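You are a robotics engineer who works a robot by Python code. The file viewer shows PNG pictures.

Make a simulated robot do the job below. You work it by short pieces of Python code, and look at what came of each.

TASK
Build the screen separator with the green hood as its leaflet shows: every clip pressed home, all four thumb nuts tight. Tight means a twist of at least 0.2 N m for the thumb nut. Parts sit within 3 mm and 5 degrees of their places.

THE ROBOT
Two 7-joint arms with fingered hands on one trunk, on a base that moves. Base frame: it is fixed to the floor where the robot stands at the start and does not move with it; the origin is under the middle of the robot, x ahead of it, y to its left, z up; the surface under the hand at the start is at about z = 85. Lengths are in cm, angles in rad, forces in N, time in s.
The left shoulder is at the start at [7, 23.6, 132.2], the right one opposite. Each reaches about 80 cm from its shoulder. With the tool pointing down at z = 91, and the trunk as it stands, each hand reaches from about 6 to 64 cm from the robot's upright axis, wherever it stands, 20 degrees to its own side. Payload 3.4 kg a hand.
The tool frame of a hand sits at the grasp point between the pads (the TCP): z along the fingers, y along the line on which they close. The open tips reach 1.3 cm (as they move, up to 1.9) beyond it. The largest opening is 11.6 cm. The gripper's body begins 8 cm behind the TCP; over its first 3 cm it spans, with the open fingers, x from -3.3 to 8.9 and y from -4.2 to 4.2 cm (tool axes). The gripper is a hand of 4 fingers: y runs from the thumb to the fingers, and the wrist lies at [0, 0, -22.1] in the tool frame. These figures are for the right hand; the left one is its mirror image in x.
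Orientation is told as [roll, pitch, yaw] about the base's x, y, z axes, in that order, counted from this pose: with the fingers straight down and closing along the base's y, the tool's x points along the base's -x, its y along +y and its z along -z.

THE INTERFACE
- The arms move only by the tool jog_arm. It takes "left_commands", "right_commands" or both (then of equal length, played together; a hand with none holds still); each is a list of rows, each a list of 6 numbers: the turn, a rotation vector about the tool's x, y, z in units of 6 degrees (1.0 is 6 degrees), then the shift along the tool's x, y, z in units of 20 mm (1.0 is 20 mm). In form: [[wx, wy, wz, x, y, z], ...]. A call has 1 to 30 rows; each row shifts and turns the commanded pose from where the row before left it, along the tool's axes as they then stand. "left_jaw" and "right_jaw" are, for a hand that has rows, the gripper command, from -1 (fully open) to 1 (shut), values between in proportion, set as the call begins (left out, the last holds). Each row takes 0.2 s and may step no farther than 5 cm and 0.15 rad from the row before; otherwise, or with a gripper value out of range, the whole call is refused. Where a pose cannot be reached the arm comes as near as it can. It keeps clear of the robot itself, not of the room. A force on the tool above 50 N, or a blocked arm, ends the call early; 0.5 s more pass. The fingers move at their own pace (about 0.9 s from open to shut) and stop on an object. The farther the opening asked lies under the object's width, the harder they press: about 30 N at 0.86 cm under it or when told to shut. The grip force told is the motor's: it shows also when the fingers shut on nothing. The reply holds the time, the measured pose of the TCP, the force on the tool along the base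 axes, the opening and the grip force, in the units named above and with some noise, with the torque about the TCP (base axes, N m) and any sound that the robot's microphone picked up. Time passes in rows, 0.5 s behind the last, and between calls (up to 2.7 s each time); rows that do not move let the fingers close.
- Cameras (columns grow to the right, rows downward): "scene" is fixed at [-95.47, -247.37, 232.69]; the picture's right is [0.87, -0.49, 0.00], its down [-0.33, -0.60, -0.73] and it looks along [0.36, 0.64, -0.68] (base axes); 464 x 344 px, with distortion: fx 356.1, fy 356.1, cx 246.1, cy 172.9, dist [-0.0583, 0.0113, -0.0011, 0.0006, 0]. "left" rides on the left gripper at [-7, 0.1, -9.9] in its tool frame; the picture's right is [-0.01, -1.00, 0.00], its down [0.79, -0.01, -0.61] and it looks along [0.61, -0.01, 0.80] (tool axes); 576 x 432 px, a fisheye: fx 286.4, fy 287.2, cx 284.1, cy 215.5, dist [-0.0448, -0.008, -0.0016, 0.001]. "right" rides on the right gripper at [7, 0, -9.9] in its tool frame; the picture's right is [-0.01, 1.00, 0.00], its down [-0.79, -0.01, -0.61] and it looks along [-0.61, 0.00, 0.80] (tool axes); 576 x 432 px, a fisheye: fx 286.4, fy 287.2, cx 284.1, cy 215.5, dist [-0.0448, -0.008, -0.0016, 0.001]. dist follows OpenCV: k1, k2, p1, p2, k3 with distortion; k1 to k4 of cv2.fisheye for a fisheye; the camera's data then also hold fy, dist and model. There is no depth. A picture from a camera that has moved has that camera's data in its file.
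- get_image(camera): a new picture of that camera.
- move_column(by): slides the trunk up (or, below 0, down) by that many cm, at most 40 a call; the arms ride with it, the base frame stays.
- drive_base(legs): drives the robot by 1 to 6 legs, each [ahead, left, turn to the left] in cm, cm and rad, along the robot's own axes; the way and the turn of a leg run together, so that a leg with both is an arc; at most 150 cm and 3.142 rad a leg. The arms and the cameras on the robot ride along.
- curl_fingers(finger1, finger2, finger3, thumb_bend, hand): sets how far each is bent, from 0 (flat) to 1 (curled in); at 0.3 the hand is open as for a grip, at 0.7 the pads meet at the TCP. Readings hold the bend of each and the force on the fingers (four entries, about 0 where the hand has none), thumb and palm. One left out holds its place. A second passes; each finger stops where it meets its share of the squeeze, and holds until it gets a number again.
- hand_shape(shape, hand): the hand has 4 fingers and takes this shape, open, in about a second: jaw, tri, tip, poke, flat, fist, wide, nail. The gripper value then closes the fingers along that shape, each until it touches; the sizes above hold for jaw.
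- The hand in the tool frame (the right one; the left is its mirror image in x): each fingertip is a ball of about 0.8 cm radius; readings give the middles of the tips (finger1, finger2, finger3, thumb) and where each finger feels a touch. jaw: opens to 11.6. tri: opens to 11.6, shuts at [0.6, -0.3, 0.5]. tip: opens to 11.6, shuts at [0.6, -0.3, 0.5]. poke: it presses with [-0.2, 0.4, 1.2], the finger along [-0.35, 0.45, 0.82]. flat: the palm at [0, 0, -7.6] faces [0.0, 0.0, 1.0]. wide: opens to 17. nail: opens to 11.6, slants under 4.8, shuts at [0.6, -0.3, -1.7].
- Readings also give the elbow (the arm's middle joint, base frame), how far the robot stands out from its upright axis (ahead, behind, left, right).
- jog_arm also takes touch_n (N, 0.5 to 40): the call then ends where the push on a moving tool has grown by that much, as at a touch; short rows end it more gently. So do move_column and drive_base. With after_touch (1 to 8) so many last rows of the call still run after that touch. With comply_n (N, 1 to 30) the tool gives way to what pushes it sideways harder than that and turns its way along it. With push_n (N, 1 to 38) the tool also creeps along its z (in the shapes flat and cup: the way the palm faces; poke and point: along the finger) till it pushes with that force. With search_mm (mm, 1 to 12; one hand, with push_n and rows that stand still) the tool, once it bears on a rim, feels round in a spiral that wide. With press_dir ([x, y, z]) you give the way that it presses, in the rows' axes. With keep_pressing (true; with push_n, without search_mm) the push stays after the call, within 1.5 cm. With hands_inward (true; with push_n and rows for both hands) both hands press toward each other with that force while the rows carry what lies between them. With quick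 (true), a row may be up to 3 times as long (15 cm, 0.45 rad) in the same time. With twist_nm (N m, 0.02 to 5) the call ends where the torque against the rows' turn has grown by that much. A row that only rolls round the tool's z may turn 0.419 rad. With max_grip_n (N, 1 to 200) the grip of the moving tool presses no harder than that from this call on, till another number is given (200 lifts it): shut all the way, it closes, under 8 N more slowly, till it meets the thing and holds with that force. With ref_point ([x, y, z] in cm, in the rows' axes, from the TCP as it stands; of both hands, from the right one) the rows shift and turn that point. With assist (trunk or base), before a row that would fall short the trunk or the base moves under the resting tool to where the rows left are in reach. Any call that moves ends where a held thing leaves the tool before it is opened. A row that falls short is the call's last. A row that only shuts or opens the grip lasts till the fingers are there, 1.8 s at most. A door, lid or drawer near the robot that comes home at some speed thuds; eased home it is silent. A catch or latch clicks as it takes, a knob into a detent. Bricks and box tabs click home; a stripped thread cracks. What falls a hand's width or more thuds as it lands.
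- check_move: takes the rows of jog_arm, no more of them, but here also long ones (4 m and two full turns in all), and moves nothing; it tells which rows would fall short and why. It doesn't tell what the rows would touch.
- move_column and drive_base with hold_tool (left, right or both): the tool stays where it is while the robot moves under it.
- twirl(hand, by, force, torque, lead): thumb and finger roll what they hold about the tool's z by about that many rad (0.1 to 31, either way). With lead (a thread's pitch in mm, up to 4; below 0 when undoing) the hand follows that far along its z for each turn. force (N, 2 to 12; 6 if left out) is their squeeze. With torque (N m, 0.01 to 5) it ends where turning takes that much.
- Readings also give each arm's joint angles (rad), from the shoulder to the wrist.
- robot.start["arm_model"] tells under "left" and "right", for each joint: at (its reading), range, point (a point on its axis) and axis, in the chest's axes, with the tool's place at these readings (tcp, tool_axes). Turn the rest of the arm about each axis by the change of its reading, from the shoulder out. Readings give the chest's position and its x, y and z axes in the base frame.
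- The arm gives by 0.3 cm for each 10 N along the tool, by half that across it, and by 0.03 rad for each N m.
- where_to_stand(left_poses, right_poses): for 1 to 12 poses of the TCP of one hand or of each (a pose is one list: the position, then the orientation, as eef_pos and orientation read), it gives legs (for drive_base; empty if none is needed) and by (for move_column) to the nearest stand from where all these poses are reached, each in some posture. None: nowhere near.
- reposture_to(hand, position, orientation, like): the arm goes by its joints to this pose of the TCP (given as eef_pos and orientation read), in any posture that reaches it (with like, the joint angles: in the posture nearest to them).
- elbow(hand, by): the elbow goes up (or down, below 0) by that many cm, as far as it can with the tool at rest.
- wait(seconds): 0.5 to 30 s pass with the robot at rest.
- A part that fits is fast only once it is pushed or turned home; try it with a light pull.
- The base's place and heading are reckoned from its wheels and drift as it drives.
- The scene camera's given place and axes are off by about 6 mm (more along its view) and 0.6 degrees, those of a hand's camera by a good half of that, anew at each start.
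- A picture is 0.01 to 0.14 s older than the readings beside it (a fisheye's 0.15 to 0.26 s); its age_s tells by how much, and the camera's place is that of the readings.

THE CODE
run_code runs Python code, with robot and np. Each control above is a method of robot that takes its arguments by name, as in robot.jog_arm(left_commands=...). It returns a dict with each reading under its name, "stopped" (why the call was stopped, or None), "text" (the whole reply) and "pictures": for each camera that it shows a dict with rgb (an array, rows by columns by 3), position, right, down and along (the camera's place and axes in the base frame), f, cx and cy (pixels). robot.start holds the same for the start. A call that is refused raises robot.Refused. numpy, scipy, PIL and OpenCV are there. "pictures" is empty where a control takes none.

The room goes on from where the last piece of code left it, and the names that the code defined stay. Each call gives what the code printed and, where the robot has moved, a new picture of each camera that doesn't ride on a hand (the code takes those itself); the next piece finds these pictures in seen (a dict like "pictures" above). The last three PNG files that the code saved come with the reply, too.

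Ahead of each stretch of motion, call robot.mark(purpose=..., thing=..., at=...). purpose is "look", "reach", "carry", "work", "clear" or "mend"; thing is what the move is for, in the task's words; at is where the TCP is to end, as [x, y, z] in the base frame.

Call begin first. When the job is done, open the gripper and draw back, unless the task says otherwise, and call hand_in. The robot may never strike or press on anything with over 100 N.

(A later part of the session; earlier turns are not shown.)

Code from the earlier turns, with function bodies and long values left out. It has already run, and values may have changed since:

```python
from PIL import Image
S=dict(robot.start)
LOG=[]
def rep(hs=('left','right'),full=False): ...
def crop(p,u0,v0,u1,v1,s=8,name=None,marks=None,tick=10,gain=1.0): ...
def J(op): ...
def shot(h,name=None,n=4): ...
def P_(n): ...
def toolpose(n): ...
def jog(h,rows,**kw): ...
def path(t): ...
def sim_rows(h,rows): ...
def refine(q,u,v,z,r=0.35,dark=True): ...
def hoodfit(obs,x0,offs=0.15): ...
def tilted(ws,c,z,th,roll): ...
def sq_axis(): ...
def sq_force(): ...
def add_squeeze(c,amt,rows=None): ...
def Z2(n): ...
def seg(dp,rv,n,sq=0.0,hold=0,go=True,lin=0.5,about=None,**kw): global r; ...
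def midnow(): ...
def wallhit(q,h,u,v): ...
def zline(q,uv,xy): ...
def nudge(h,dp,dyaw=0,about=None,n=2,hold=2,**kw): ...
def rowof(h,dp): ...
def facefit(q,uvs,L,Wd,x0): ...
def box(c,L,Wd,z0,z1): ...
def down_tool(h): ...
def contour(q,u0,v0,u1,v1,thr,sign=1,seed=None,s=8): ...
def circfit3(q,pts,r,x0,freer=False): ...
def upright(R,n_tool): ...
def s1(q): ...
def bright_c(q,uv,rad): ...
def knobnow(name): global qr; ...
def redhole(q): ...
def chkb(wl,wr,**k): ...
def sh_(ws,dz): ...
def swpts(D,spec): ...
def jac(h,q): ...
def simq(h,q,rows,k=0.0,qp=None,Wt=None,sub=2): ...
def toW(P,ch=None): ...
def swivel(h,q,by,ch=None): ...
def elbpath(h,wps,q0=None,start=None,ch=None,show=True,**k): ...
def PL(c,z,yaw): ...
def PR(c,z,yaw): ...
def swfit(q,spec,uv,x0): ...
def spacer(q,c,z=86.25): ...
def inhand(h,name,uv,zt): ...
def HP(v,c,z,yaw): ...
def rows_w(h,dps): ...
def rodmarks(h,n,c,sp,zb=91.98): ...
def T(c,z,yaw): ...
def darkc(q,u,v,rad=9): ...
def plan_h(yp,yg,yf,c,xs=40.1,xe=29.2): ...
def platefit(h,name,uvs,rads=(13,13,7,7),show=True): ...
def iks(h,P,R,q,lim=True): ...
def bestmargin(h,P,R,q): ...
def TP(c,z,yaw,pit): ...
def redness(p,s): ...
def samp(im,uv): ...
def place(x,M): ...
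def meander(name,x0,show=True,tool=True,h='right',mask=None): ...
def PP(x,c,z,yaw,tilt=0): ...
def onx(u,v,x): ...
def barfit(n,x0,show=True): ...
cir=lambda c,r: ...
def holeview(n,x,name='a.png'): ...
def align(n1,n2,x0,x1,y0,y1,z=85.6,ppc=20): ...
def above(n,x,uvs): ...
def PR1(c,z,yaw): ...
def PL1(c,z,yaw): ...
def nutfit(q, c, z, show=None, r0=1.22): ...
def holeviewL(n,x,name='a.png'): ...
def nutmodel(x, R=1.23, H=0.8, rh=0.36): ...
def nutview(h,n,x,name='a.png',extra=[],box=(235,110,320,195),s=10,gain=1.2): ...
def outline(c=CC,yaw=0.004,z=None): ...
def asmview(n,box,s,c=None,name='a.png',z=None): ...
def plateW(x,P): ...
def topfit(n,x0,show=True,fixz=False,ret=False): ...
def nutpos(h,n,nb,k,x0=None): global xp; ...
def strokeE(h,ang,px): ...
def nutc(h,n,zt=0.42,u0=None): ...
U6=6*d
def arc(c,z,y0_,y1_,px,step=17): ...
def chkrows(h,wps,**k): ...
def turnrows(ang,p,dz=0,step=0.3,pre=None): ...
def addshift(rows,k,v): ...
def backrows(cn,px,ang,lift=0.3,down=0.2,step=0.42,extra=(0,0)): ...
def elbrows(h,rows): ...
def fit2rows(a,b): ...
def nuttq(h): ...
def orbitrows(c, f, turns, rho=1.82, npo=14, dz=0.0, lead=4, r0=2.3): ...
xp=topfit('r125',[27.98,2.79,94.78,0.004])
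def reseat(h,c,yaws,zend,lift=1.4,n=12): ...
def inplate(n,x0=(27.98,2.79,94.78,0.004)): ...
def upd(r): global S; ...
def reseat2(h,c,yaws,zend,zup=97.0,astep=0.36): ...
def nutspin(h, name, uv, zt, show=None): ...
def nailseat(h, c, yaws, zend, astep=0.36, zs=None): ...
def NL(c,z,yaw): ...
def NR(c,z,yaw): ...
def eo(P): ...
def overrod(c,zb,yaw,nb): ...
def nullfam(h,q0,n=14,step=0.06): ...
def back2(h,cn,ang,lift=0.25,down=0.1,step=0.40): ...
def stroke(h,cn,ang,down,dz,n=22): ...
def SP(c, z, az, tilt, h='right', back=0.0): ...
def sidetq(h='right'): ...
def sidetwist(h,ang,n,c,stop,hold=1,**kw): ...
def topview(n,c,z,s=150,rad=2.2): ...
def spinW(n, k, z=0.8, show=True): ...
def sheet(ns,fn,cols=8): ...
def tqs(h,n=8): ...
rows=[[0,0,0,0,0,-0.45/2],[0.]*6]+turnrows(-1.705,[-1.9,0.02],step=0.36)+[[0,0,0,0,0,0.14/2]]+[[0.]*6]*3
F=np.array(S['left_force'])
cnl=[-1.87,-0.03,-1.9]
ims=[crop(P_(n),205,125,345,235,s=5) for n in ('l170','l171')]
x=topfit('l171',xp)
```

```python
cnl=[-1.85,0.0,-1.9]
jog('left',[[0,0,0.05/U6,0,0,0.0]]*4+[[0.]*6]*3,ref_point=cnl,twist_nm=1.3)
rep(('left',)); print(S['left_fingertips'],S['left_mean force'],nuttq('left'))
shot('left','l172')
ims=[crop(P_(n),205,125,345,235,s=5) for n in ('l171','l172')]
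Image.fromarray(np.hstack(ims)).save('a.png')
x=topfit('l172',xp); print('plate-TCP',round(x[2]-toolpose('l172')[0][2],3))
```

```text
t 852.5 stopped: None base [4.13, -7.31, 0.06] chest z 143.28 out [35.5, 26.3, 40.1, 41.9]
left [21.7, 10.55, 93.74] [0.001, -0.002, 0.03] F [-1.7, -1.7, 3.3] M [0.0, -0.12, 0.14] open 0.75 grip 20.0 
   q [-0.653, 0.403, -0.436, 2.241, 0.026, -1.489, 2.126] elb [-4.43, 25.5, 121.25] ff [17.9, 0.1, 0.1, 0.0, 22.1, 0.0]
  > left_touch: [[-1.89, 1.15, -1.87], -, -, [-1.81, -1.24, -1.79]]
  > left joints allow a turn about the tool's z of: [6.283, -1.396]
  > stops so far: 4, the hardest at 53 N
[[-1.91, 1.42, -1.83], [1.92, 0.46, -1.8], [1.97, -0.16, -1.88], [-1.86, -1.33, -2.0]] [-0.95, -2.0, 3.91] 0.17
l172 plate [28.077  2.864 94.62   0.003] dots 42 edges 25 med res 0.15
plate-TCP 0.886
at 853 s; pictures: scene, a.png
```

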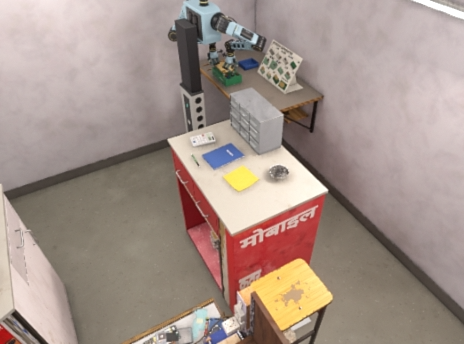

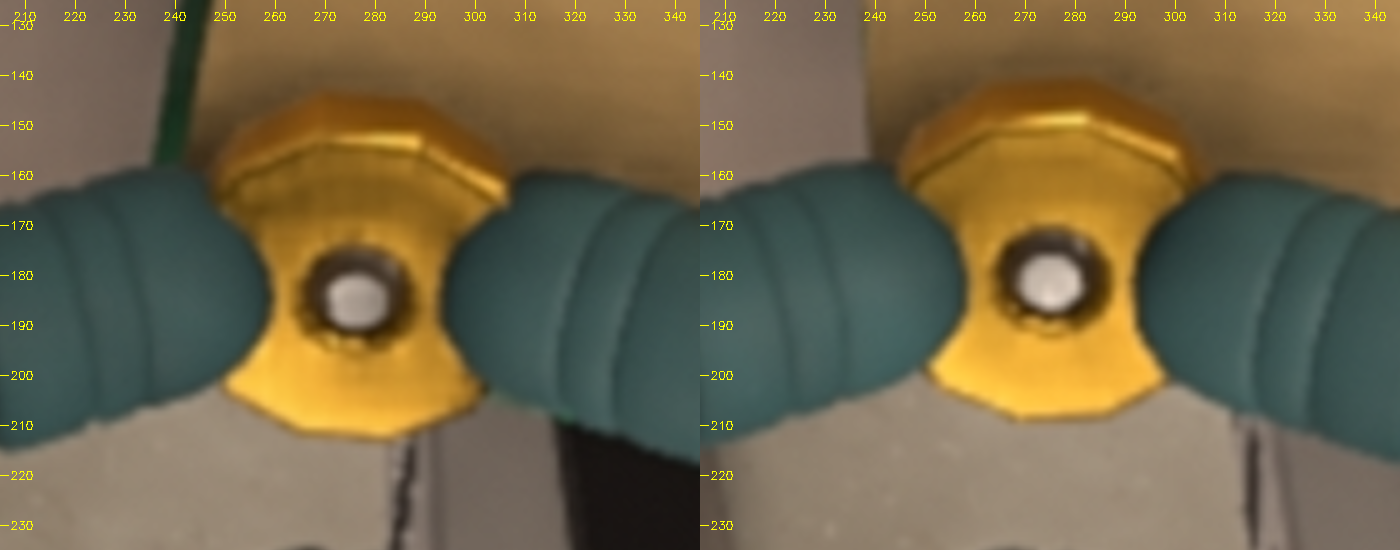

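```python
tqs('left',4); print(S['left_touch'],S['left_fingertips'])
shot('left','l173')
ims=[crop(P_(n),205,125,345,235,s=5) for n in ('l172','l173')]
Image.fromarray(np.hstack(ims)).save('a.png')
x=topfit('l173',xp); print('plate-TCP',round(x[2]-toolpose('l173')[0][2],3))
```

```text
tq [np.float64(0.182), np.float64(0.145), np.float64(0.187), np.float64(0.158)] mean 0.168 F [-1.1 -1.7  3.8] sd [0.3 0.5 0.6] grip 19.6 [17.8, 0.0, 0.1, 0.1, 22.3, 0.0]
[[-1.89, 1.23, -1.88], None, None, [-1.84, -1.26, -1.79]] [[-1.91, 1.42, -1.83], [1.92, 0.46, -1.8], [1.97, -0.16, -1.88], [-1.86, -1.33, -2.0]]
l173 plate [28.093  2.873 94.615  0.005] dots 42 edges 26 med res 0.13
plate-TCP 0.88
at 855 s; pictures: scene, a.png
```

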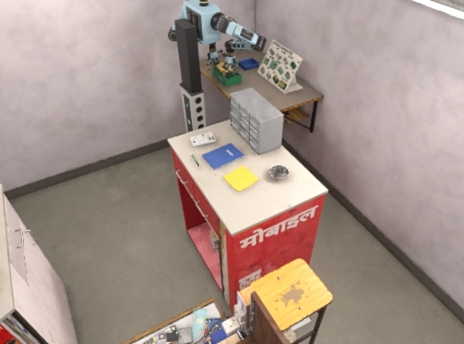

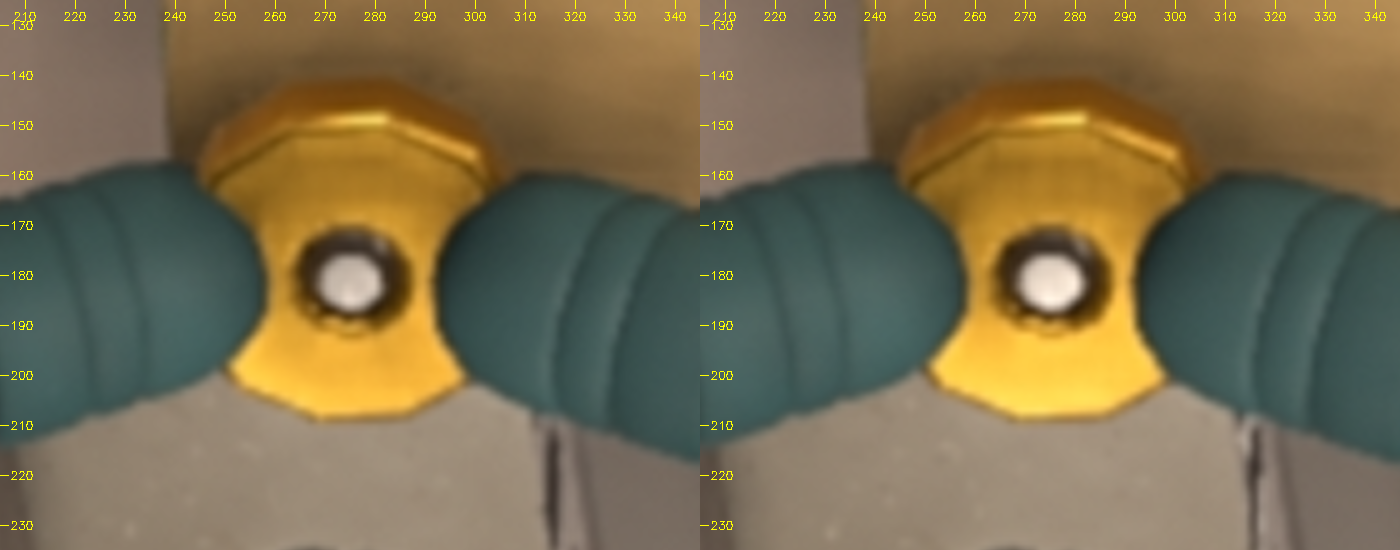

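```python
jog('left',[[0,0,0,0,0,0.1/2]]*2+[[0.]*6]*4)
rep(('left',)); print(S['left_fingertips'],S['left_mean force'],nuttq('left'))
shot('left','l174')
ims=[crop(P_(n),205,125,345,235,s=5) for n in ('l173','l174')]
Image.fromarray(np.hstack(ims)).save('a.png')
x=topfit('l174',xp); print('plate-TCP',round(x[2]-toolpose('l174')[0][2],3))
```

```text
t 855.8 stopped: None base [4.13, -7.31, 0.06] chest z 143.09 out [35.4, 26.3, 40.1, 41.9]
left [21.74, 10.51, 93.77] [-0.002, -0.006, 0.027] F [-2.6, -1.3, 9.6] M [-0.04, -0.25, 0.06] open 0.75 grip 19.8 
   q [-0.653, 0.405, -0.436, 2.243, 0.026, -1.485, 2.122] elb [-4.43, 25.5, 121.25] ff [18.7, 0.0, 0.0, 0.0, 37.7, 0.0]
  > left_touch: [[-1.89, 1.32, -1.83], -, -, [-1.75, -1.09, -1.68]]
  > left joints allow a turn about the tool's z of: [6.283, -1.396]
  > stops so far: 4, the hardest at 53 N
[[-1.88, 1.3, -1.78], [1.92, 0.46, -1.8], [1.97, -0.16, -1.88], [-1.89, -1.36, -2.11]] [-2.46, -1.68, 9.77] 0.083
l174 plate [28.059  2.871 94.645  0.004] dots 42 edges 25 med res 0.14
plate-TCP 0.862
at 856 s; pictures: scene, a.png
```

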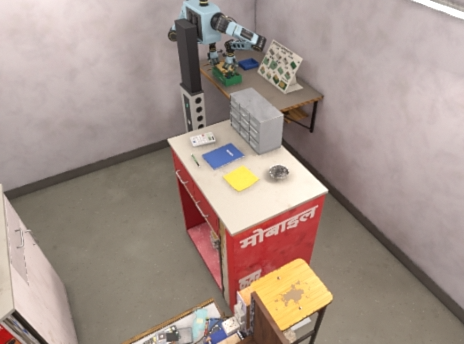

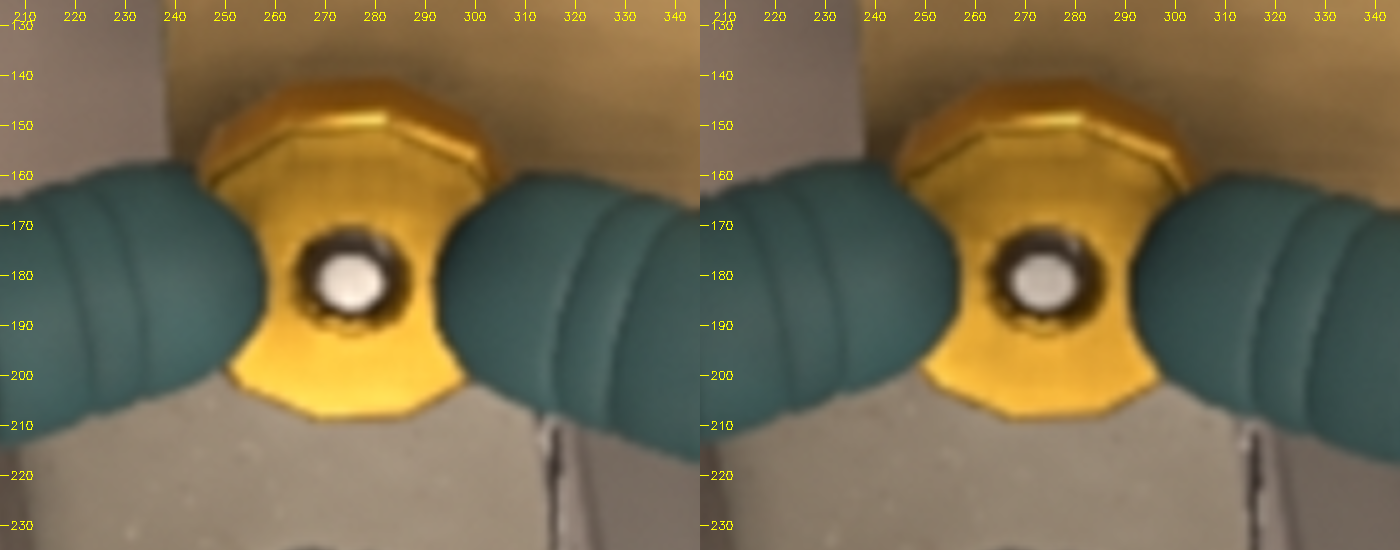

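```python
jog('left',[[0,0,0,0,0,-0.06/2]]+[[0.]*6]*5,left_jaw=1,max_grip_n=6)
rep(('left',)); print(S['left_fingertips'],S['left_mean force'],nuttq('left'))
shot('left','l175')
ims=[crop(P_(n),205,125,345,235,s=5) for n in ('l174','l175')]
Image.fromarray(np.hstack(ims)).save('a.png')
x=topfit('l175',xp); print('plate-TCP',round(x[2]-toolpose('l175')[0][2],3))
```

```text
t 857.2 stopped: None base [4.13, -7.31, 0.06] chest z 143.21 out [35.5, 26.3, 40.1, 41.9]
left [21.63, 10.48, 93.82] [0.004, -0.005, 0.033] F [-0.6, -1.6, 4.9] M [0.1, -0.15, 0.16] open 0.85 grip 5.9 
   q [-0.654, 0.403, -0.436, 2.241, 0.021, -1.485, 2.129] elb [-4.52, 25.4, 121.36] ff [0.0, 0.1, 0.0, 0.0, 0.0, 0.0]
  > left joints allow a turn about the tool's z of: [6.283, -1.396]
  > stops so far: 4, the hardest at 53 N
[[-1.84, 1.5, -1.86], [1.89, 0.6, -1.67], [1.95, -0.39, -1.67], [-1.9, -1.41, -1.93]] [-0.82, -2.3, 8.46] 0.189
l175 plate [28.027  2.863 94.605  0.006] dots 42 edges 26 med res 0.12
plate-TCP 0.883
at 857 s; pictures: scene, a.png
```

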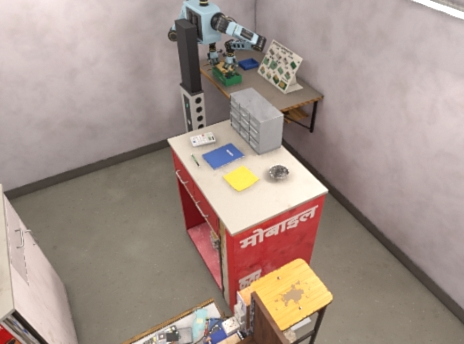

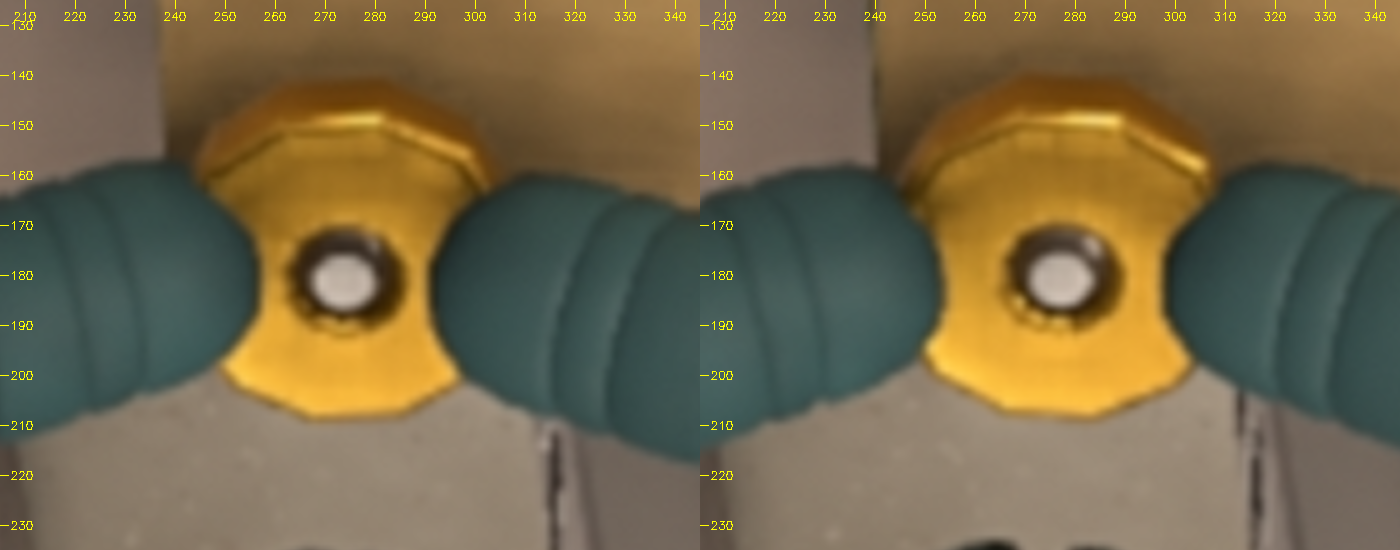

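```python
jog('left',[[0,0,0,0,0,-0.15/2]]+[[0.]*6]*1)
print(S['left_force'],S['left_eef_pos'],S['left_finger forces'])
jog('left',[[0.]*6]*4,left_jaw=1,max_grip_n=20)
rep(('left',)); print(S['left_fingertips'],S['left_mean force'],nuttq('left'))
shot('left','l176')
ims=[crop(P_(n),205,125,345,235,s=5) for n in ('l175','l176')]
Image.fromarray(np.hstack(ims)).save('a.png')
x=topfit('l176',xp); print('plate-TCP',round(x[2]-toolpose('l176')[0][2],3))
```

```text
[0.0, -1.2, 3.4] [21.61, 10.48, 93.85] [0.1, 0.0, 0.0, 0.1, 0.1, 0.0]
t 859.1 stopped: None base [4.13, -7.31, 0.06] chest z 143.12 out [35.6, 26.3, 40.1, 41.9]
left [21.63, 10.48, 93.79] [0.002, -0.001, 0.03] F [-3.0, -1.8, 6.5] M [0.05, -0.3, 0.33] open 0.78 grip 19.7 
   q [-0.653, 0.403, -0.435, 2.241, 0.024, -1.489, 2.124] elb [-4.35, 25.15, 121.02] ff [13.7, 0.0, 0.0, 0.0, 15.8, 0.0]
  > left_touch: [[-1.88, 1.12, -2.0], -, -, [-1.93, -1.2, -1.92]]
  > left joints allow a turn about the tool's z of: [6.283, -1.396]
  > stops so far: 4, the hardest at 53 N
[[-1.9, 1.24, -1.92], [1.81, 0.56, -1.81], [1.92, -0.2, -1.95], [-1.92, -1.41, -1.9]] [-0.76, -1.86, 2.41] 0.362
l176 plate [27.974  2.83  94.702  0.004] dots 42 edges 25 med res 0.13
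plate-TCP 0.954
at 859 s; pictures: scene, a.png
```

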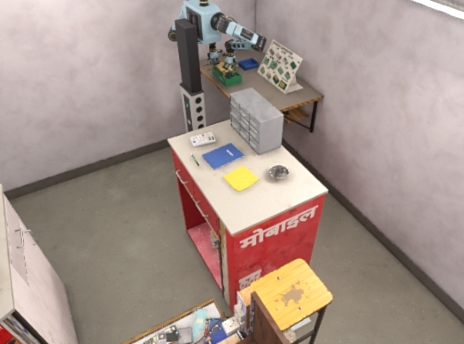

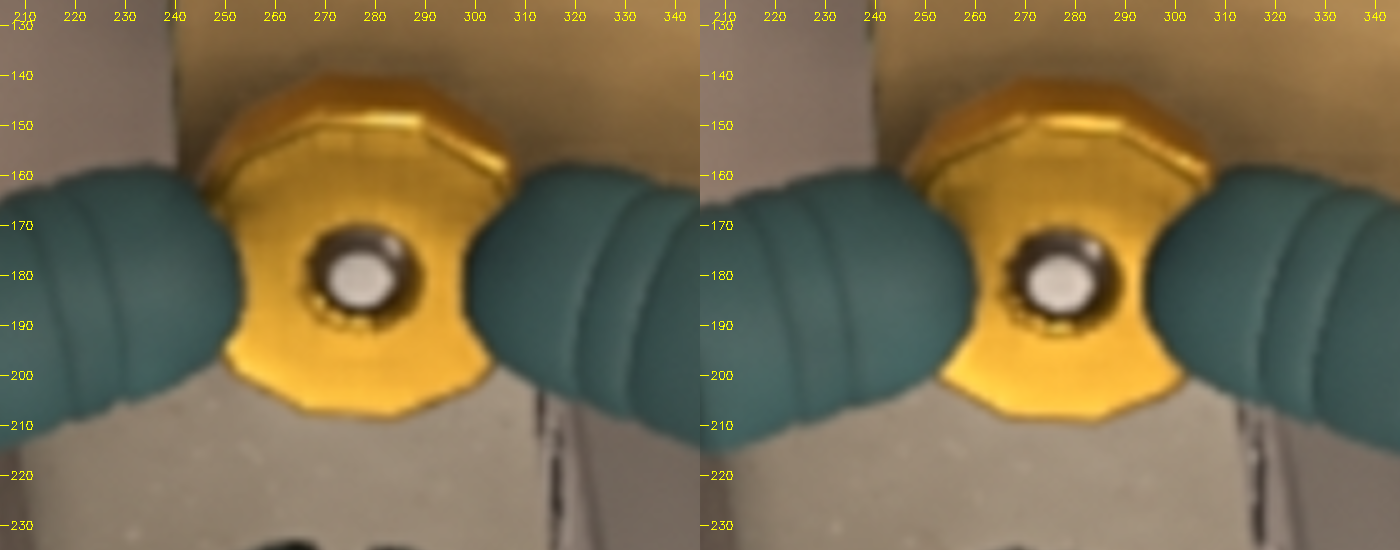

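```python
jog('left',[[0,0,0,0,0,-0.08/2]]*2)
rep(('left',)); print(S['left_fingertips'],nuttq('left'))
tqs('left',2)
shot('left','l177')
ims=[crop(P_(n),205,125,345,235,s=5) for n in ('l176','l177')]
Image.fromarray(np.hstack(ims)).save('a.png')
x=topfit('l177',xp); print('plate-TCP',round(x[2]-toolpose('l177')[0][2],3)); print(S['left_touch'],S['left_fingertips'])
```

```text
t 859.8 stopped: None base [4.13, -7.31, 0.06] chest z 143.12 out [35.6, 26.3, 40.1, 41.9]
left [21.63, 10.49, 93.8] [0.002, 0.0, 0.028] F [-1.3, -1.6, -0.7] M [0.05, 0.04, -0.01] open 0.78 grip 20.2 
   q [-0.653, 0.403, -0.435, 2.241, 0.026, -1.491, 2.122] elb [-4.35, 25.15, 121.02] ff [14.9, 0.0, 0.0, 0.0, 17.2, 0.0]
  > left_touch: [[-1.92, 1.07, -1.99], -, -, [-1.88, -1.12, -1.92]]
  > left joints allow a turn about the tool's z of: [6.283, -1.396]
  > stops so far: 4, the hardest at 53 N
[[-1.9, 1.24, -1.92], [1.9, 0.47, -1.77], [1.92, -0.2, -1.95], [-1.92, -1.32, -1.89]] 0.019
tq [np.float64(0.066), np.float64(0.041)] mean 0.054 F [ 0.2 -2.9 -0.1] sd [0.2 0.4 0.2] grip 20.2 [15.0, 0.0, 0.0, 0.0, 17.0, 0.0]
l177 plate [28.013  2.851 94.627  0.005] dots 42 edges 24 med res 0.15
plate-TCP 0.917
[[-1.89, 1.09, -1.96], None, None, [-1.93, -1.19, -1.9]] [[-1.9, 1.24, -1.92], [1.9, 0.47, -1.77], [1.92, -0.2, -1.95], [-1.92, -1.32, -1.89]]
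at 861 s; pictures: scene, a.png
```

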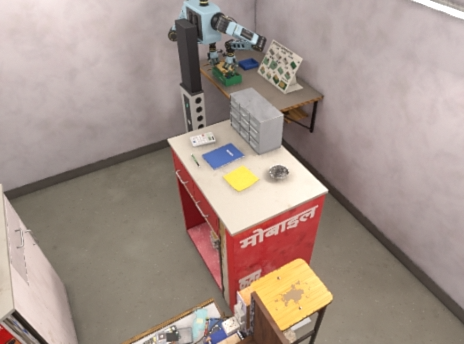

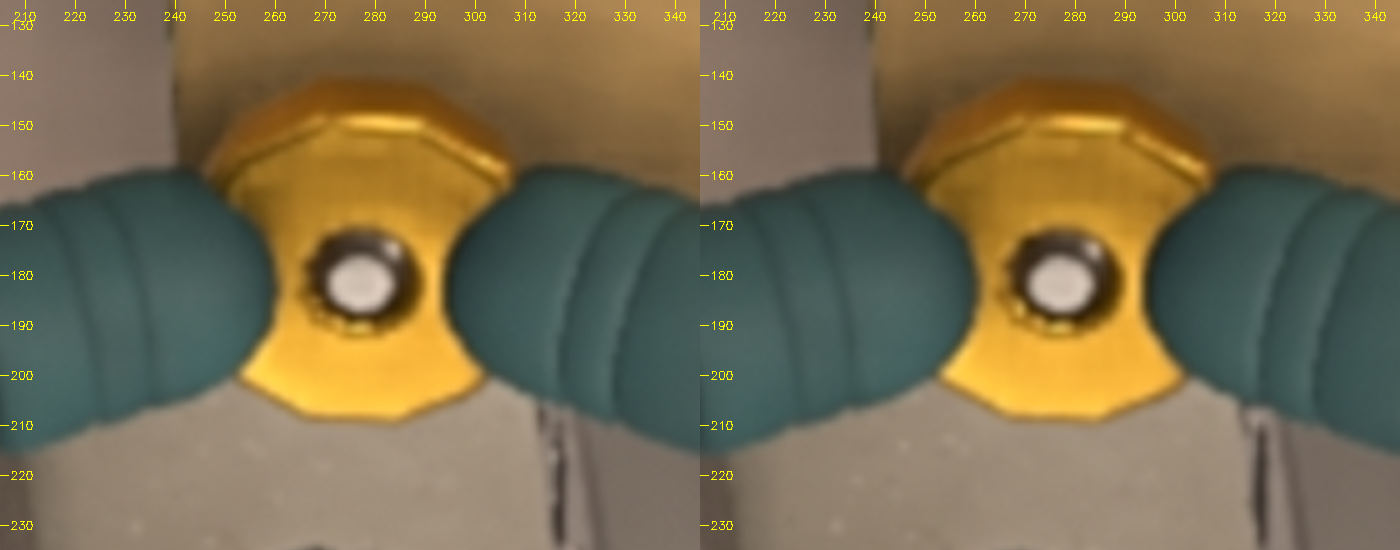

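```python
cnl=[-1.88,-0.03,-1.9]
jog('left',[[0.]*6]*3,left_jaw=1,max_grip_n=28)
rep(('left',)); print(S['left_fingertips'],nuttq('left'))
ft=S['left_fingertips']
if S['left_gripper_force']>25 and min(ft[0][2],ft[3][2])>-2.08 and max(S['left_finger forces'])<34:
    jog('left',[[0,0,0.04/U6,0,0,0]]*2+[[0.]*6],ref_point=cnl,twist_nm=0.6)
    rep(('left',)); print(S['left_fingertips'],nuttq('left'))
    tqs('left',2)
shot('left','l178')
ims=[crop(P_(n),205,125,345,235,s=5) for n in ('l177','l178')]
Image.fromarray(np.hstack(ims)).save('a.png')
x=topfit('l178',xp); print('plate-TCP',round(x[2]-toolpose('l178')[0][2],3)); print(S['left_touch'],S['left_fingertips'])
```

```text
t 861.5 stopped: None base [4.13, -7.31, 0.06] chest z 143.12 out [35.6, 26.3, 40.1, 41.9]
left [21.63, 10.51, 93.81] [0.003, 0.002, 0.029] F [0.0, -2.5, 1.0] M [0.04, 0.02, 0.0] open 0.74 grip 28.0 
   q [-0.653, 0.403, -0.435, 2.241, 0.028, -1.492, 2.122] elb [-4.35, 25.15, 121.02] ff [22.4, 0.0, 0.1, 0.0, 24.0, 0.1]
  > left_touch: [[-1.93, 1.09, -1.95], -, -, [-1.9, -1.24, -1.89]]
  > left joints allow a turn about the tool's z of: [6.283, -1.396]
  > stops so far: 4, the hardest at 53 N
[[-1.99, 1.22, -2.07], [1.9, 0.47, -1.77], [1.92, -0.2, -1.95], [-1.92, -1.32, -1.89]] 0.046
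t 862.3 stopped: None base [4.13, -7.31, 0.06] chest z 143.22 out [35.6, 26.3, 40.9, 41.9]
left [21.68, 10.69, 93.66] [0.001, -0.001, -0.046] F [1.8, -0.9, 0.2] M [0.03, 0.08, 0.19] open 0.73 grip 27.8 
   q [-0.646, 0.431, -0.445, 2.244, 0.042, -1.485, 2.072] elb [-4.32, 25.94, 121.44] ff [23.7, 0.0, 0.0, 0.0, 25.1, 0.0]
  > left_touch: [[-1.89, 1.05, -2.0], -, -, [-1.81, -1.14, -1.91]]
  > left joints allow a turn about the tool's z of: [6.283, -1.396]
  > stops so far: 4, the hardest at 53 N
[[-1.99, 1.22, -2.07], [1.9, 0.47, -1.77], [1.92, -0.2, -1.95], [-1.92, -1.32, -1.89]] 0.205
tq [np.float64(0.176), np.float64(0.206)] mean 0.191 F [ 1.7 -1.  -0.5] sd [0.4 0.6 0.6] grip 27.8 [24.5, 0.0, 0.0, 0.0, 24.4, 0.0]
l178 plate [28.045  2.874 94.61   0.004] dots 39 edges 29 med res 0.17
plate-TCP 0.895
[[-1.9, 1.07, -2.03], None, None, [-1.93, -1.18, -1.9]] [[-1.99, 1.22, -2.07], [1.9, 0.47, -1.77], [1.92, -0.2, -1.95], [-1.92, -1.32, -1.89]]
at 863 s; pictures: scene, a.png
```

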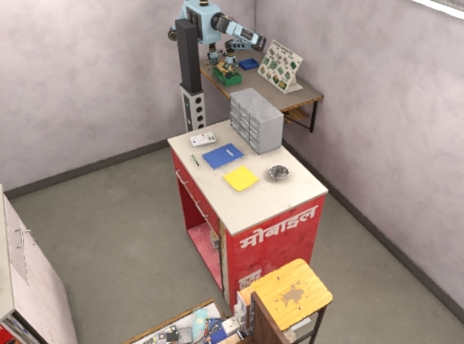

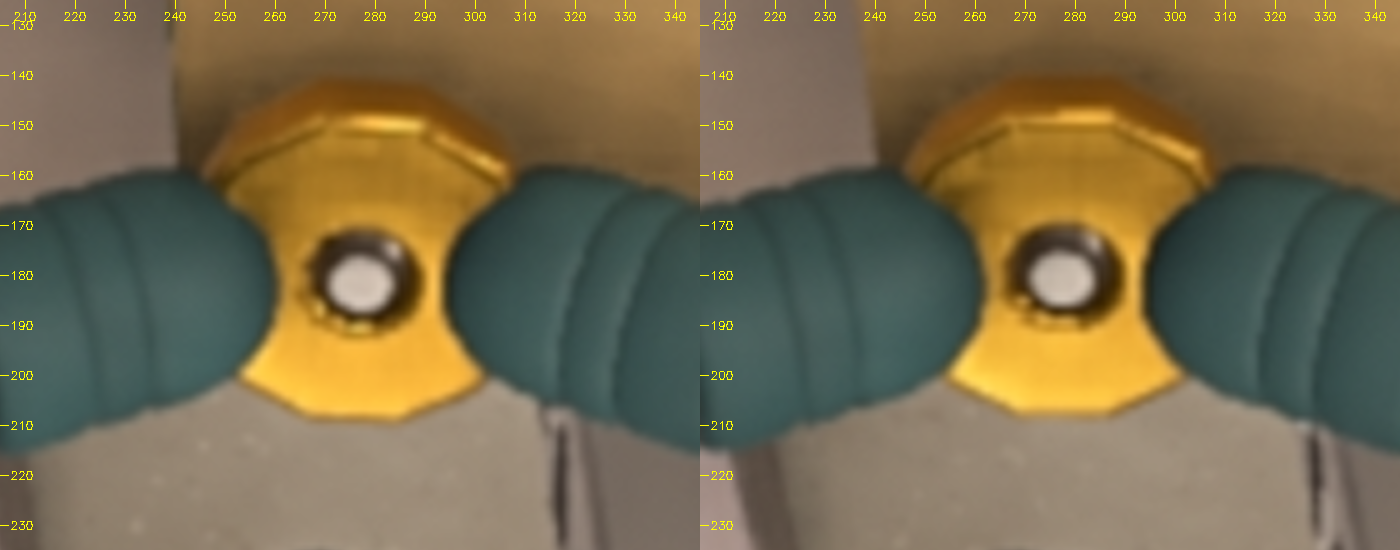

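```python
jog('left',[[0,0,0.055/U6,0,0,0]]+[[0.]*6],ref_point=cnl,twist_nm=0.5)
rep(('left',)); print(S['left_fingertips'],nuttq('left'))
tqs('left',2)
shot('left','l179')
ims=[crop(P_(n),205,125,345,235,s=5) for n in ('l178','l179')]
Image.fromarray(np.hstack(ims)).save('a.png')
x=topfit('l179',xp); print('plate-TCP',round(x[2]-toolpose('l179')[0][2],3)); print(S['left_touch'],S['left_fingertips'])
```

```text
t 864.3 stopped: None base [4.13, -7.31, 0.06] chest z 143.22 out [35.6, 26.3, 41.4, 41.9]
left [21.73, 10.68, 94.01] [-0.003, 0.006, -0.095] F [1.8, -0.5, -0.5] M [0.0, 0.05, 0.16] open 0.66 grip 5.8 
   q [-0.637, 0.449, -0.452, 2.25, 0.058, -1.494, 2.035] elb [-4.15, 26.37, 121.42] ff [22.9, 0.0, 0.1, 0.0, 20.8, 0.1]
  > left_touch: [[-2.01, 1.17, -1.63], -, -, [-1.74, -1.19, -1.73]]
  > left joints allow a turn about the tool's z of: [6.283, -1.571]
  > stops so far: 4, the hardest at 53 N
[[-1.89, 1.32, -1.97], [1.9, 0.47, -1.77], [1.92, -0.2, -1.95], [-1.92, -1.32, -1.89]] 0.166
tq [np.float64(0.084), np.float64(0.107)] mean 0.096 F [ 0.7 -1.4  1.8] sd [0.3 0.1 0.1] grip 10.5 [6.4, 0.1, 0.0, 0.1, 7.6, 0.1]
l179 plate [28.113  2.801 94.648  0.001] dots 35 edges 31 med res 0.16
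plate-TCP 0.726
[[-2.01, 1.22, -1.66], None, None, [-1.81, -1.34, -1.82]] [[-1.87, 1.4, -1.85], [1.86, 0.59, -1.8], [1.94, -0.26, -1.78], [-1.93, -1.47, -1.86]]
at 865 s; pictures: scene, a.png
```

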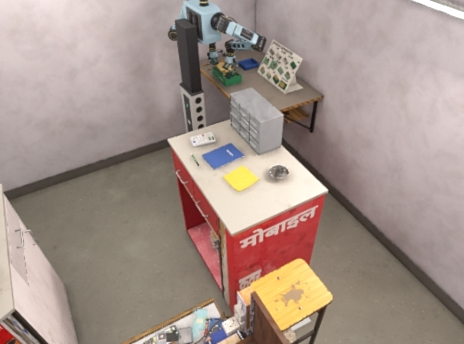

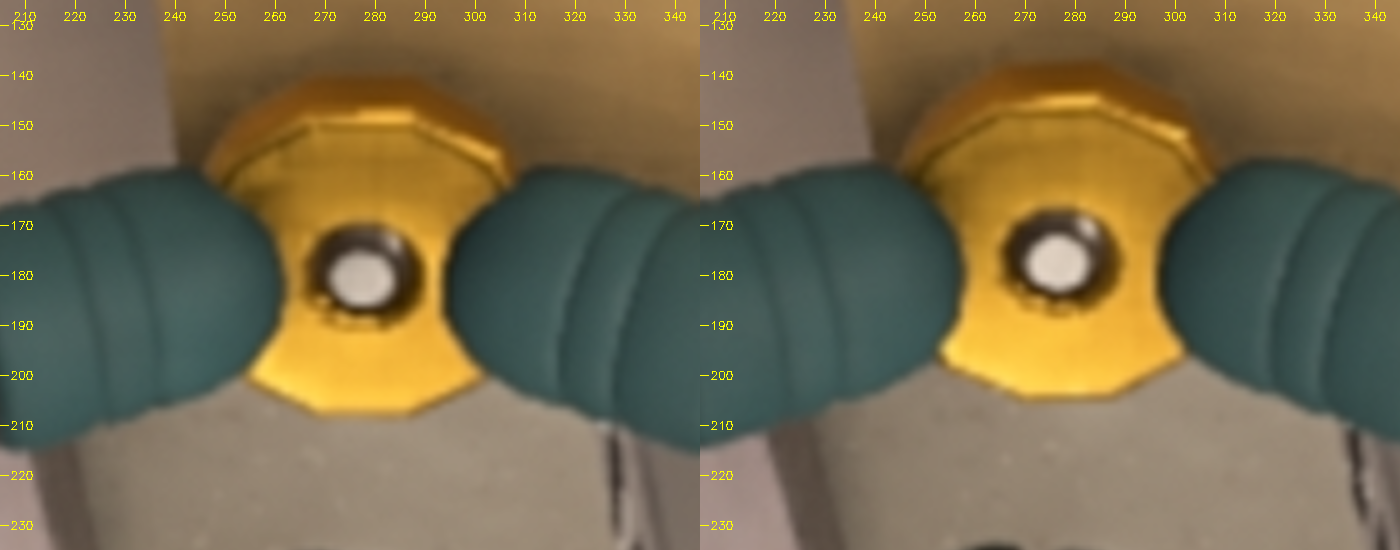

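```python
jog('left',[[0,0,0,0,0,0.16/2]]*2+[[0.]*6]*4,left_jaw=1,max_grip_n=6)
rep(('left',)); print(S['left_fingertips'],S['left_mean force'],nuttq('left'))
shot('left','l180')
ims=[crop(P_(n),205,125,345,235,s=5) for n in ('l179','l180')]
Image.fromarray(np.hstack(ims)).save('a.png')
x=topfit('l180',xp); print('plate-TCP',round(x[2]-toolpose('l180')[0][2],3))
```

```text
t 866.8 stopped: None base [4.13, -7.31, 0.06] chest z 143.11 out [35.5, 26.3, 41.2, 41.9]
left [21.76, 10.66, 93.66] [0.0, -0.005, -0.093] F [-1.2, -0.7, 6.1] M [0.02, -0.23, 1.0] open 0.86 grip 6.3 
   q [-0.639, 0.445, -0.454, 2.241, 0.047, -1.478, 2.039] elb [-3.58, 26.5, 121.05] ff [6.0, 0.1, 0.0, 0.1, 6.1, 0.0]
  > left_touch: [[-1.98, 1.22, -1.85], -, -, [-1.89, -1.15, -1.63]]
  > left joints allow a turn about the tool's z of: [6.283, -1.571]
  > stops so far: 4, the hardest at 53 N
[[-1.91, 1.47, -1.87], [1.89, 0.58, -1.71], [1.92, -0.41, -1.72], [-1.91, -1.39, -1.93]] [-2.27, -0.64, 6.65] 1.015
l180 plate [28.15   2.825 94.617  0.004] dots 36 edges 29 med res 0.17
plate-TCP 0.954
at 867 s; pictures: scene, a.png
```

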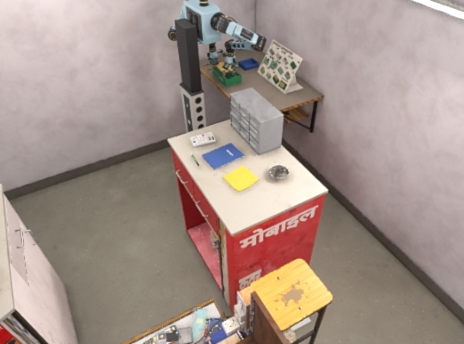

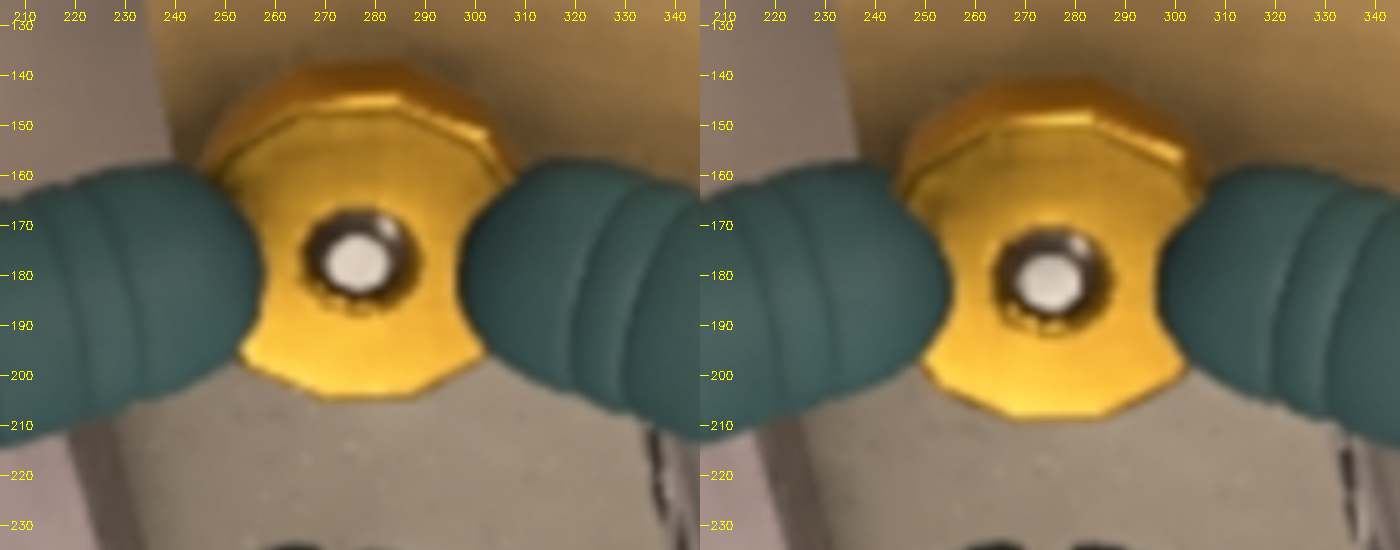

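```python
print([l for L in LOG[-40:] for l in L['text'].split('\n') if 'heard' in l])
cnl=[-1.88,0.03,-1.9]
jog('left',[[0,0,0,0,0,-0.2/2],[0,0,-0.055/U6,0,0,0],[0,0,-0.055/U6,0,0,0],[0.]*6],ref_point=cnl)
print(S['left_force'],S['left_eef_pos'],S['left_finger forces'],nuttq('left'))
jog('left',[[0.]*6]*4,left_jaw=1,max_grip_n=24)
rep(('left',)); print(S['left_fingertips'],S['left_mean force'],nuttq('left'))
shot('left','l181')
ims=[crop(P_(n),205,125,345,235,s=5) for n in ('l180','l181')]
Image.fromarray(np.hstack(ims)).save('a.png')
x=topfit('l181',xp); print('plate-TCP',round(x[2]-toolpose('l181')[0][2],3))
```

```text
[]
[-1.0, -0.3, 5.1] [21.73, 10.41, 93.79] [0.1, 0.0, 0.1, 0.0, 0.0, 0.0] 0.225
t 869.2 stopped: None base [4.13, -7.31, 0.06] chest z 143.23 out [35.6, 26.3, 40.2, 41.9]
left [21.71, 10.4, 93.7] [0.0, 0.004, 0.004] F [-1.3, -0.5, 0.2] M [0.03, 0.03, 0.01] open 0.63 grip 24.3 
   q [-0.653, 0.405, -0.435, 2.241, 0.028, -1.492, 2.098] elb [-4.43, 25.54, 121.03] ff [19.9, 0.0, 0.0, 0.0, 20.2, 0.0]
  > left_touch: [[-1.91, 1.2, -1.81], -, -, [-1.92, -1.16, -1.87]]
  > left joints allow a turn about the tool's z of: [6.283, -1.396]
  > stops so far: 4, the hardest at 53 N
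[[-1.91, 1.3, -1.94], [1.93, 0.38, -1.92], [1.88, -0.17, -1.81], [-1.86, -1.36, -1.85]] [-0.13, -0.3, 0.74] 0.019
l181 plate [28.136  2.749 94.585  0.002] dots 41 edges 26 med res 0.15
plate-TCP 0.925
at 869 s; pictures: scene, a.png
```

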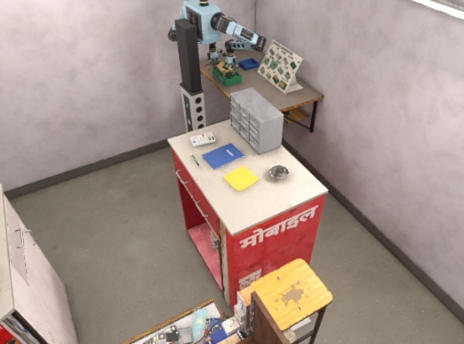

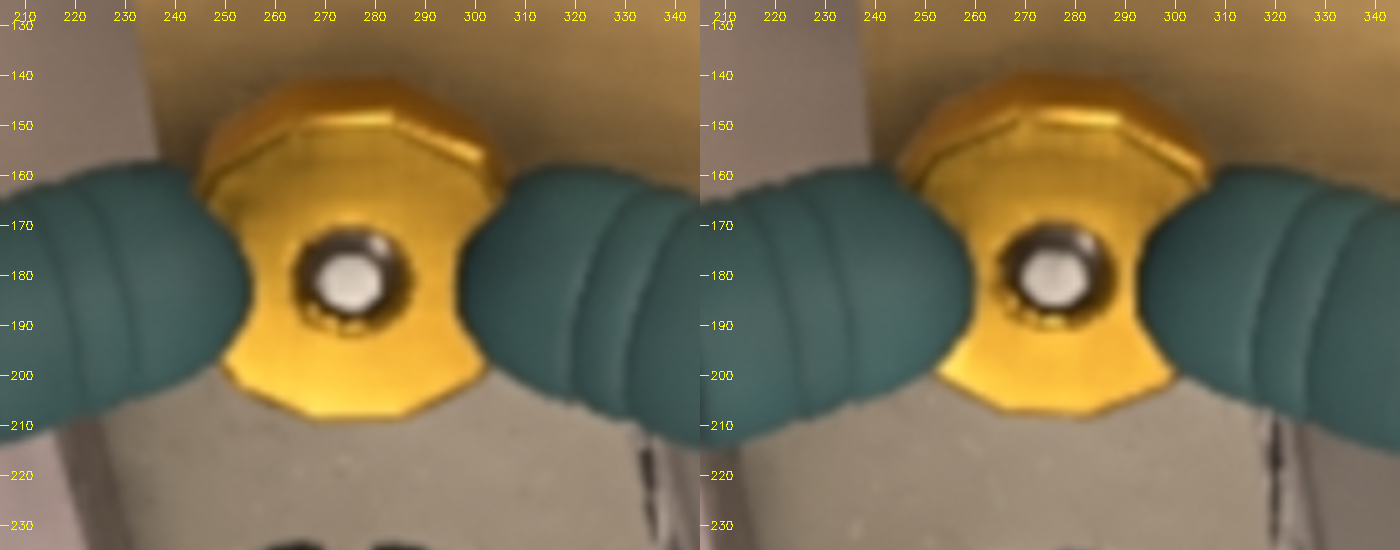

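```python
cnl=[-1.88,0.02,-1.9]
jog('left',[[0,0,0.065/U6,0,0,0.02/2]]*2,ref_point=cnl,twist_nm=0.6)
rep(('left',)); print(S['left_fingertips'],nuttq('left'))
tqs('left',2)
shot('left','l182')
ims=[crop(P_(n),205,125,345,235,s=5) for n in ('l181','l182')]
Image.fromarray(np.hstack(ims)).save('a.png')
x=topfit('l182',xp); print('plate-TCP',round(x[2]-toolpose('l182')[0][2],3)); print(S['left_touch'],S['left_fingertips'])
```

```text
t 870.2 stopped: None base [4.13, -7.31, 0.06] chest z 143.19 out [35.5, 26.3, 41.7, 41.9]
left [21.69, 10.79, 93.86] [0.002, 0.003, -0.118] F [0.1, -0.2, -0.1] M [-0.01, 0.02, 0.04] open 0.65 grip 23.4 
   q [-0.627, 0.463, -0.463, 2.244, 0.061, -1.489, 2.028] elb [-3.42, 27.05, 121.63] ff [19.6, 0.1, 0.1, 0.0, 20.3, 0.0]
  > left_touch: [[-1.91, 1.18, -1.86], -, -, [-1.88, -1.21, -1.89]]
  > left joints allow a turn about the tool's z of: [6.283, -1.571]
  > stops so far: 4, the hardest at 53 N
[[-1.91, 1.3, -1.94], [1.93, 0.38, -1.92], [1.96, -0.2, -1.66], [-1.86, -1.36, -1.85]] 0.043
tq [np.float64(0.083), np.float64(0.054)] mean 0.069 F [ 0.  -0.8 -0.2] sd [0.2 0.6 0.2] grip 24.3 [20.1, 0.1, 0.1, 0.0, 21.4, 0.0]
l182 plate [28.071  2.853 94.689  0.002] dots 34 edges 31 med res 0.17
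plate-TCP 0.917
[[-1.89, 1.15, -1.91], None, None, [-1.8, -1.16, -1.85]] [[-1.91, 1.3, -1.94], [1.93, 0.38, -1.92], [1.96, -0.2, -1.66], [-1.86, -1.36, -1.85]]
at 871 s; pictures: scene, a.png
```

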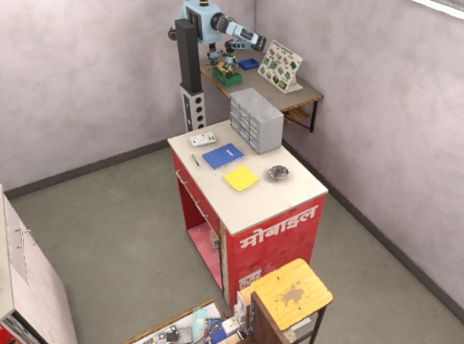

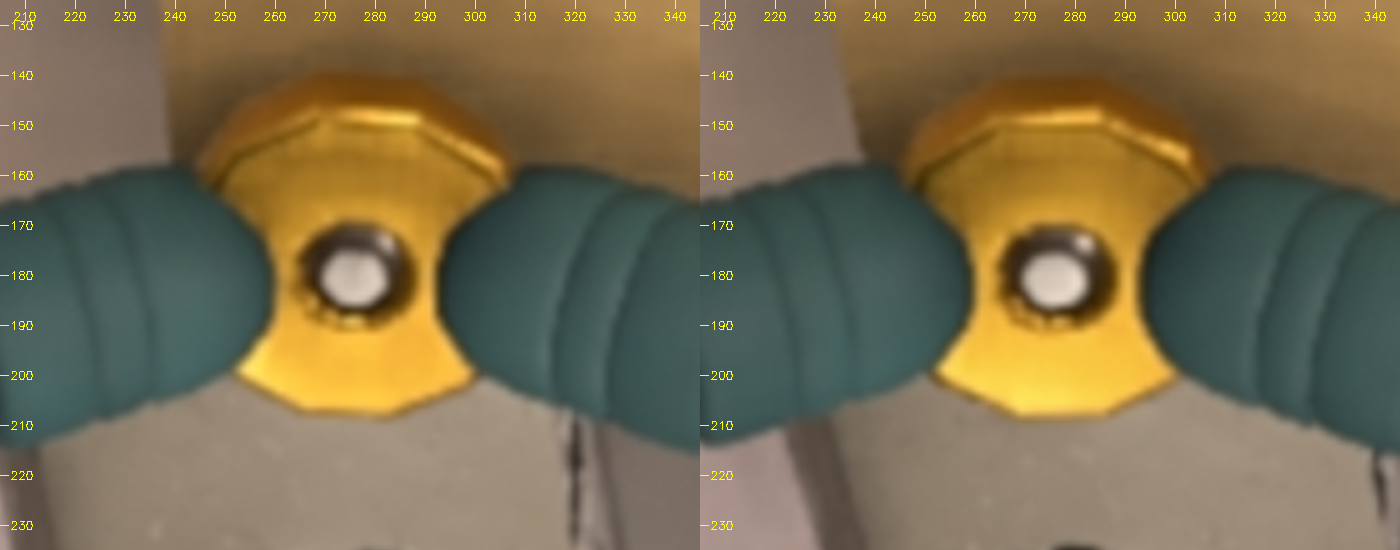

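```python
jog('left',[[0,0,0.0425/U6,0,0,-0.01/2]]*2,ref_point=cnl,twist_nm=0.6)
rep(('left',)); print(S['left_fingertips'],nuttq('left'))
tqs('left',2)
shot('left','l183')
ims=[crop(P_(n),205,125,345,235,s=5) for n in ('l182','l183')]
Image.fromarray(np.hstack(ims)).save('a.png')
x=topfit('l183',xp); print('plate-TCP',round(x[2]-toolpose('l183')[0][2],3)); print(S['left_touch'],S['left_fingertips'])
```

```text
t 872.2 stopped: None base [4.13, -7.31, 0.06] chest z 143.19 out [35.6, 26.3, 42.5, 41.9]
left [21.75, 10.89, 93.8] [0.004, 0.004, -0.206] F [0.7, -1.3, -0.1] M [0.04, -0.03, 0.06] open 0.7 grip 24.3 
   q [-0.611, 0.492, -0.476, 2.244, 0.079, -1.487, 1.965] elb [-3.34, 27.37, 121.5] ff [19.8, 0.0, 0.0, 0.0, 21.5, 0.1]
  > left_touch: [[-1.88, 1.1, -1.89], -, -, [-1.75, -1.15, -1.88]]
  > left joints allow a turn about the tool's z of: [6.283, -1.571]
  > stops so far: 4, the hardest at 53 N
[[-1.91, 1.3, -1.94], [1.93, 0.38, -1.92], [1.93, -0.21, -1.76], [-1.86, -1.36, -1.85]] 0.081
tq [np.float64(0.047), np.float64(0.089)] mean 0.068 F [ 0.2 -1.6  0.1] sd [0.  0.6 0.7] grip 24.4 [19.0, 0.0, 0.0, 0.0, 20.7, 0.1]
l183 plate [28.09   2.84  94.722  0.003] dots 29 edges 32 med res 0.23
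plate-TCP 0.925
[[-1.91, 1.08, -1.92], None, None, [-1.93, -1.14, -1.89]] [[-1.91, 1.3, -1.94], [1.93, 0.38, -1.92], [1.9, -0.21, -1.75], [-1.86, -1.36, -1.85]]
at 873 s; pictures: scene, a.png
```

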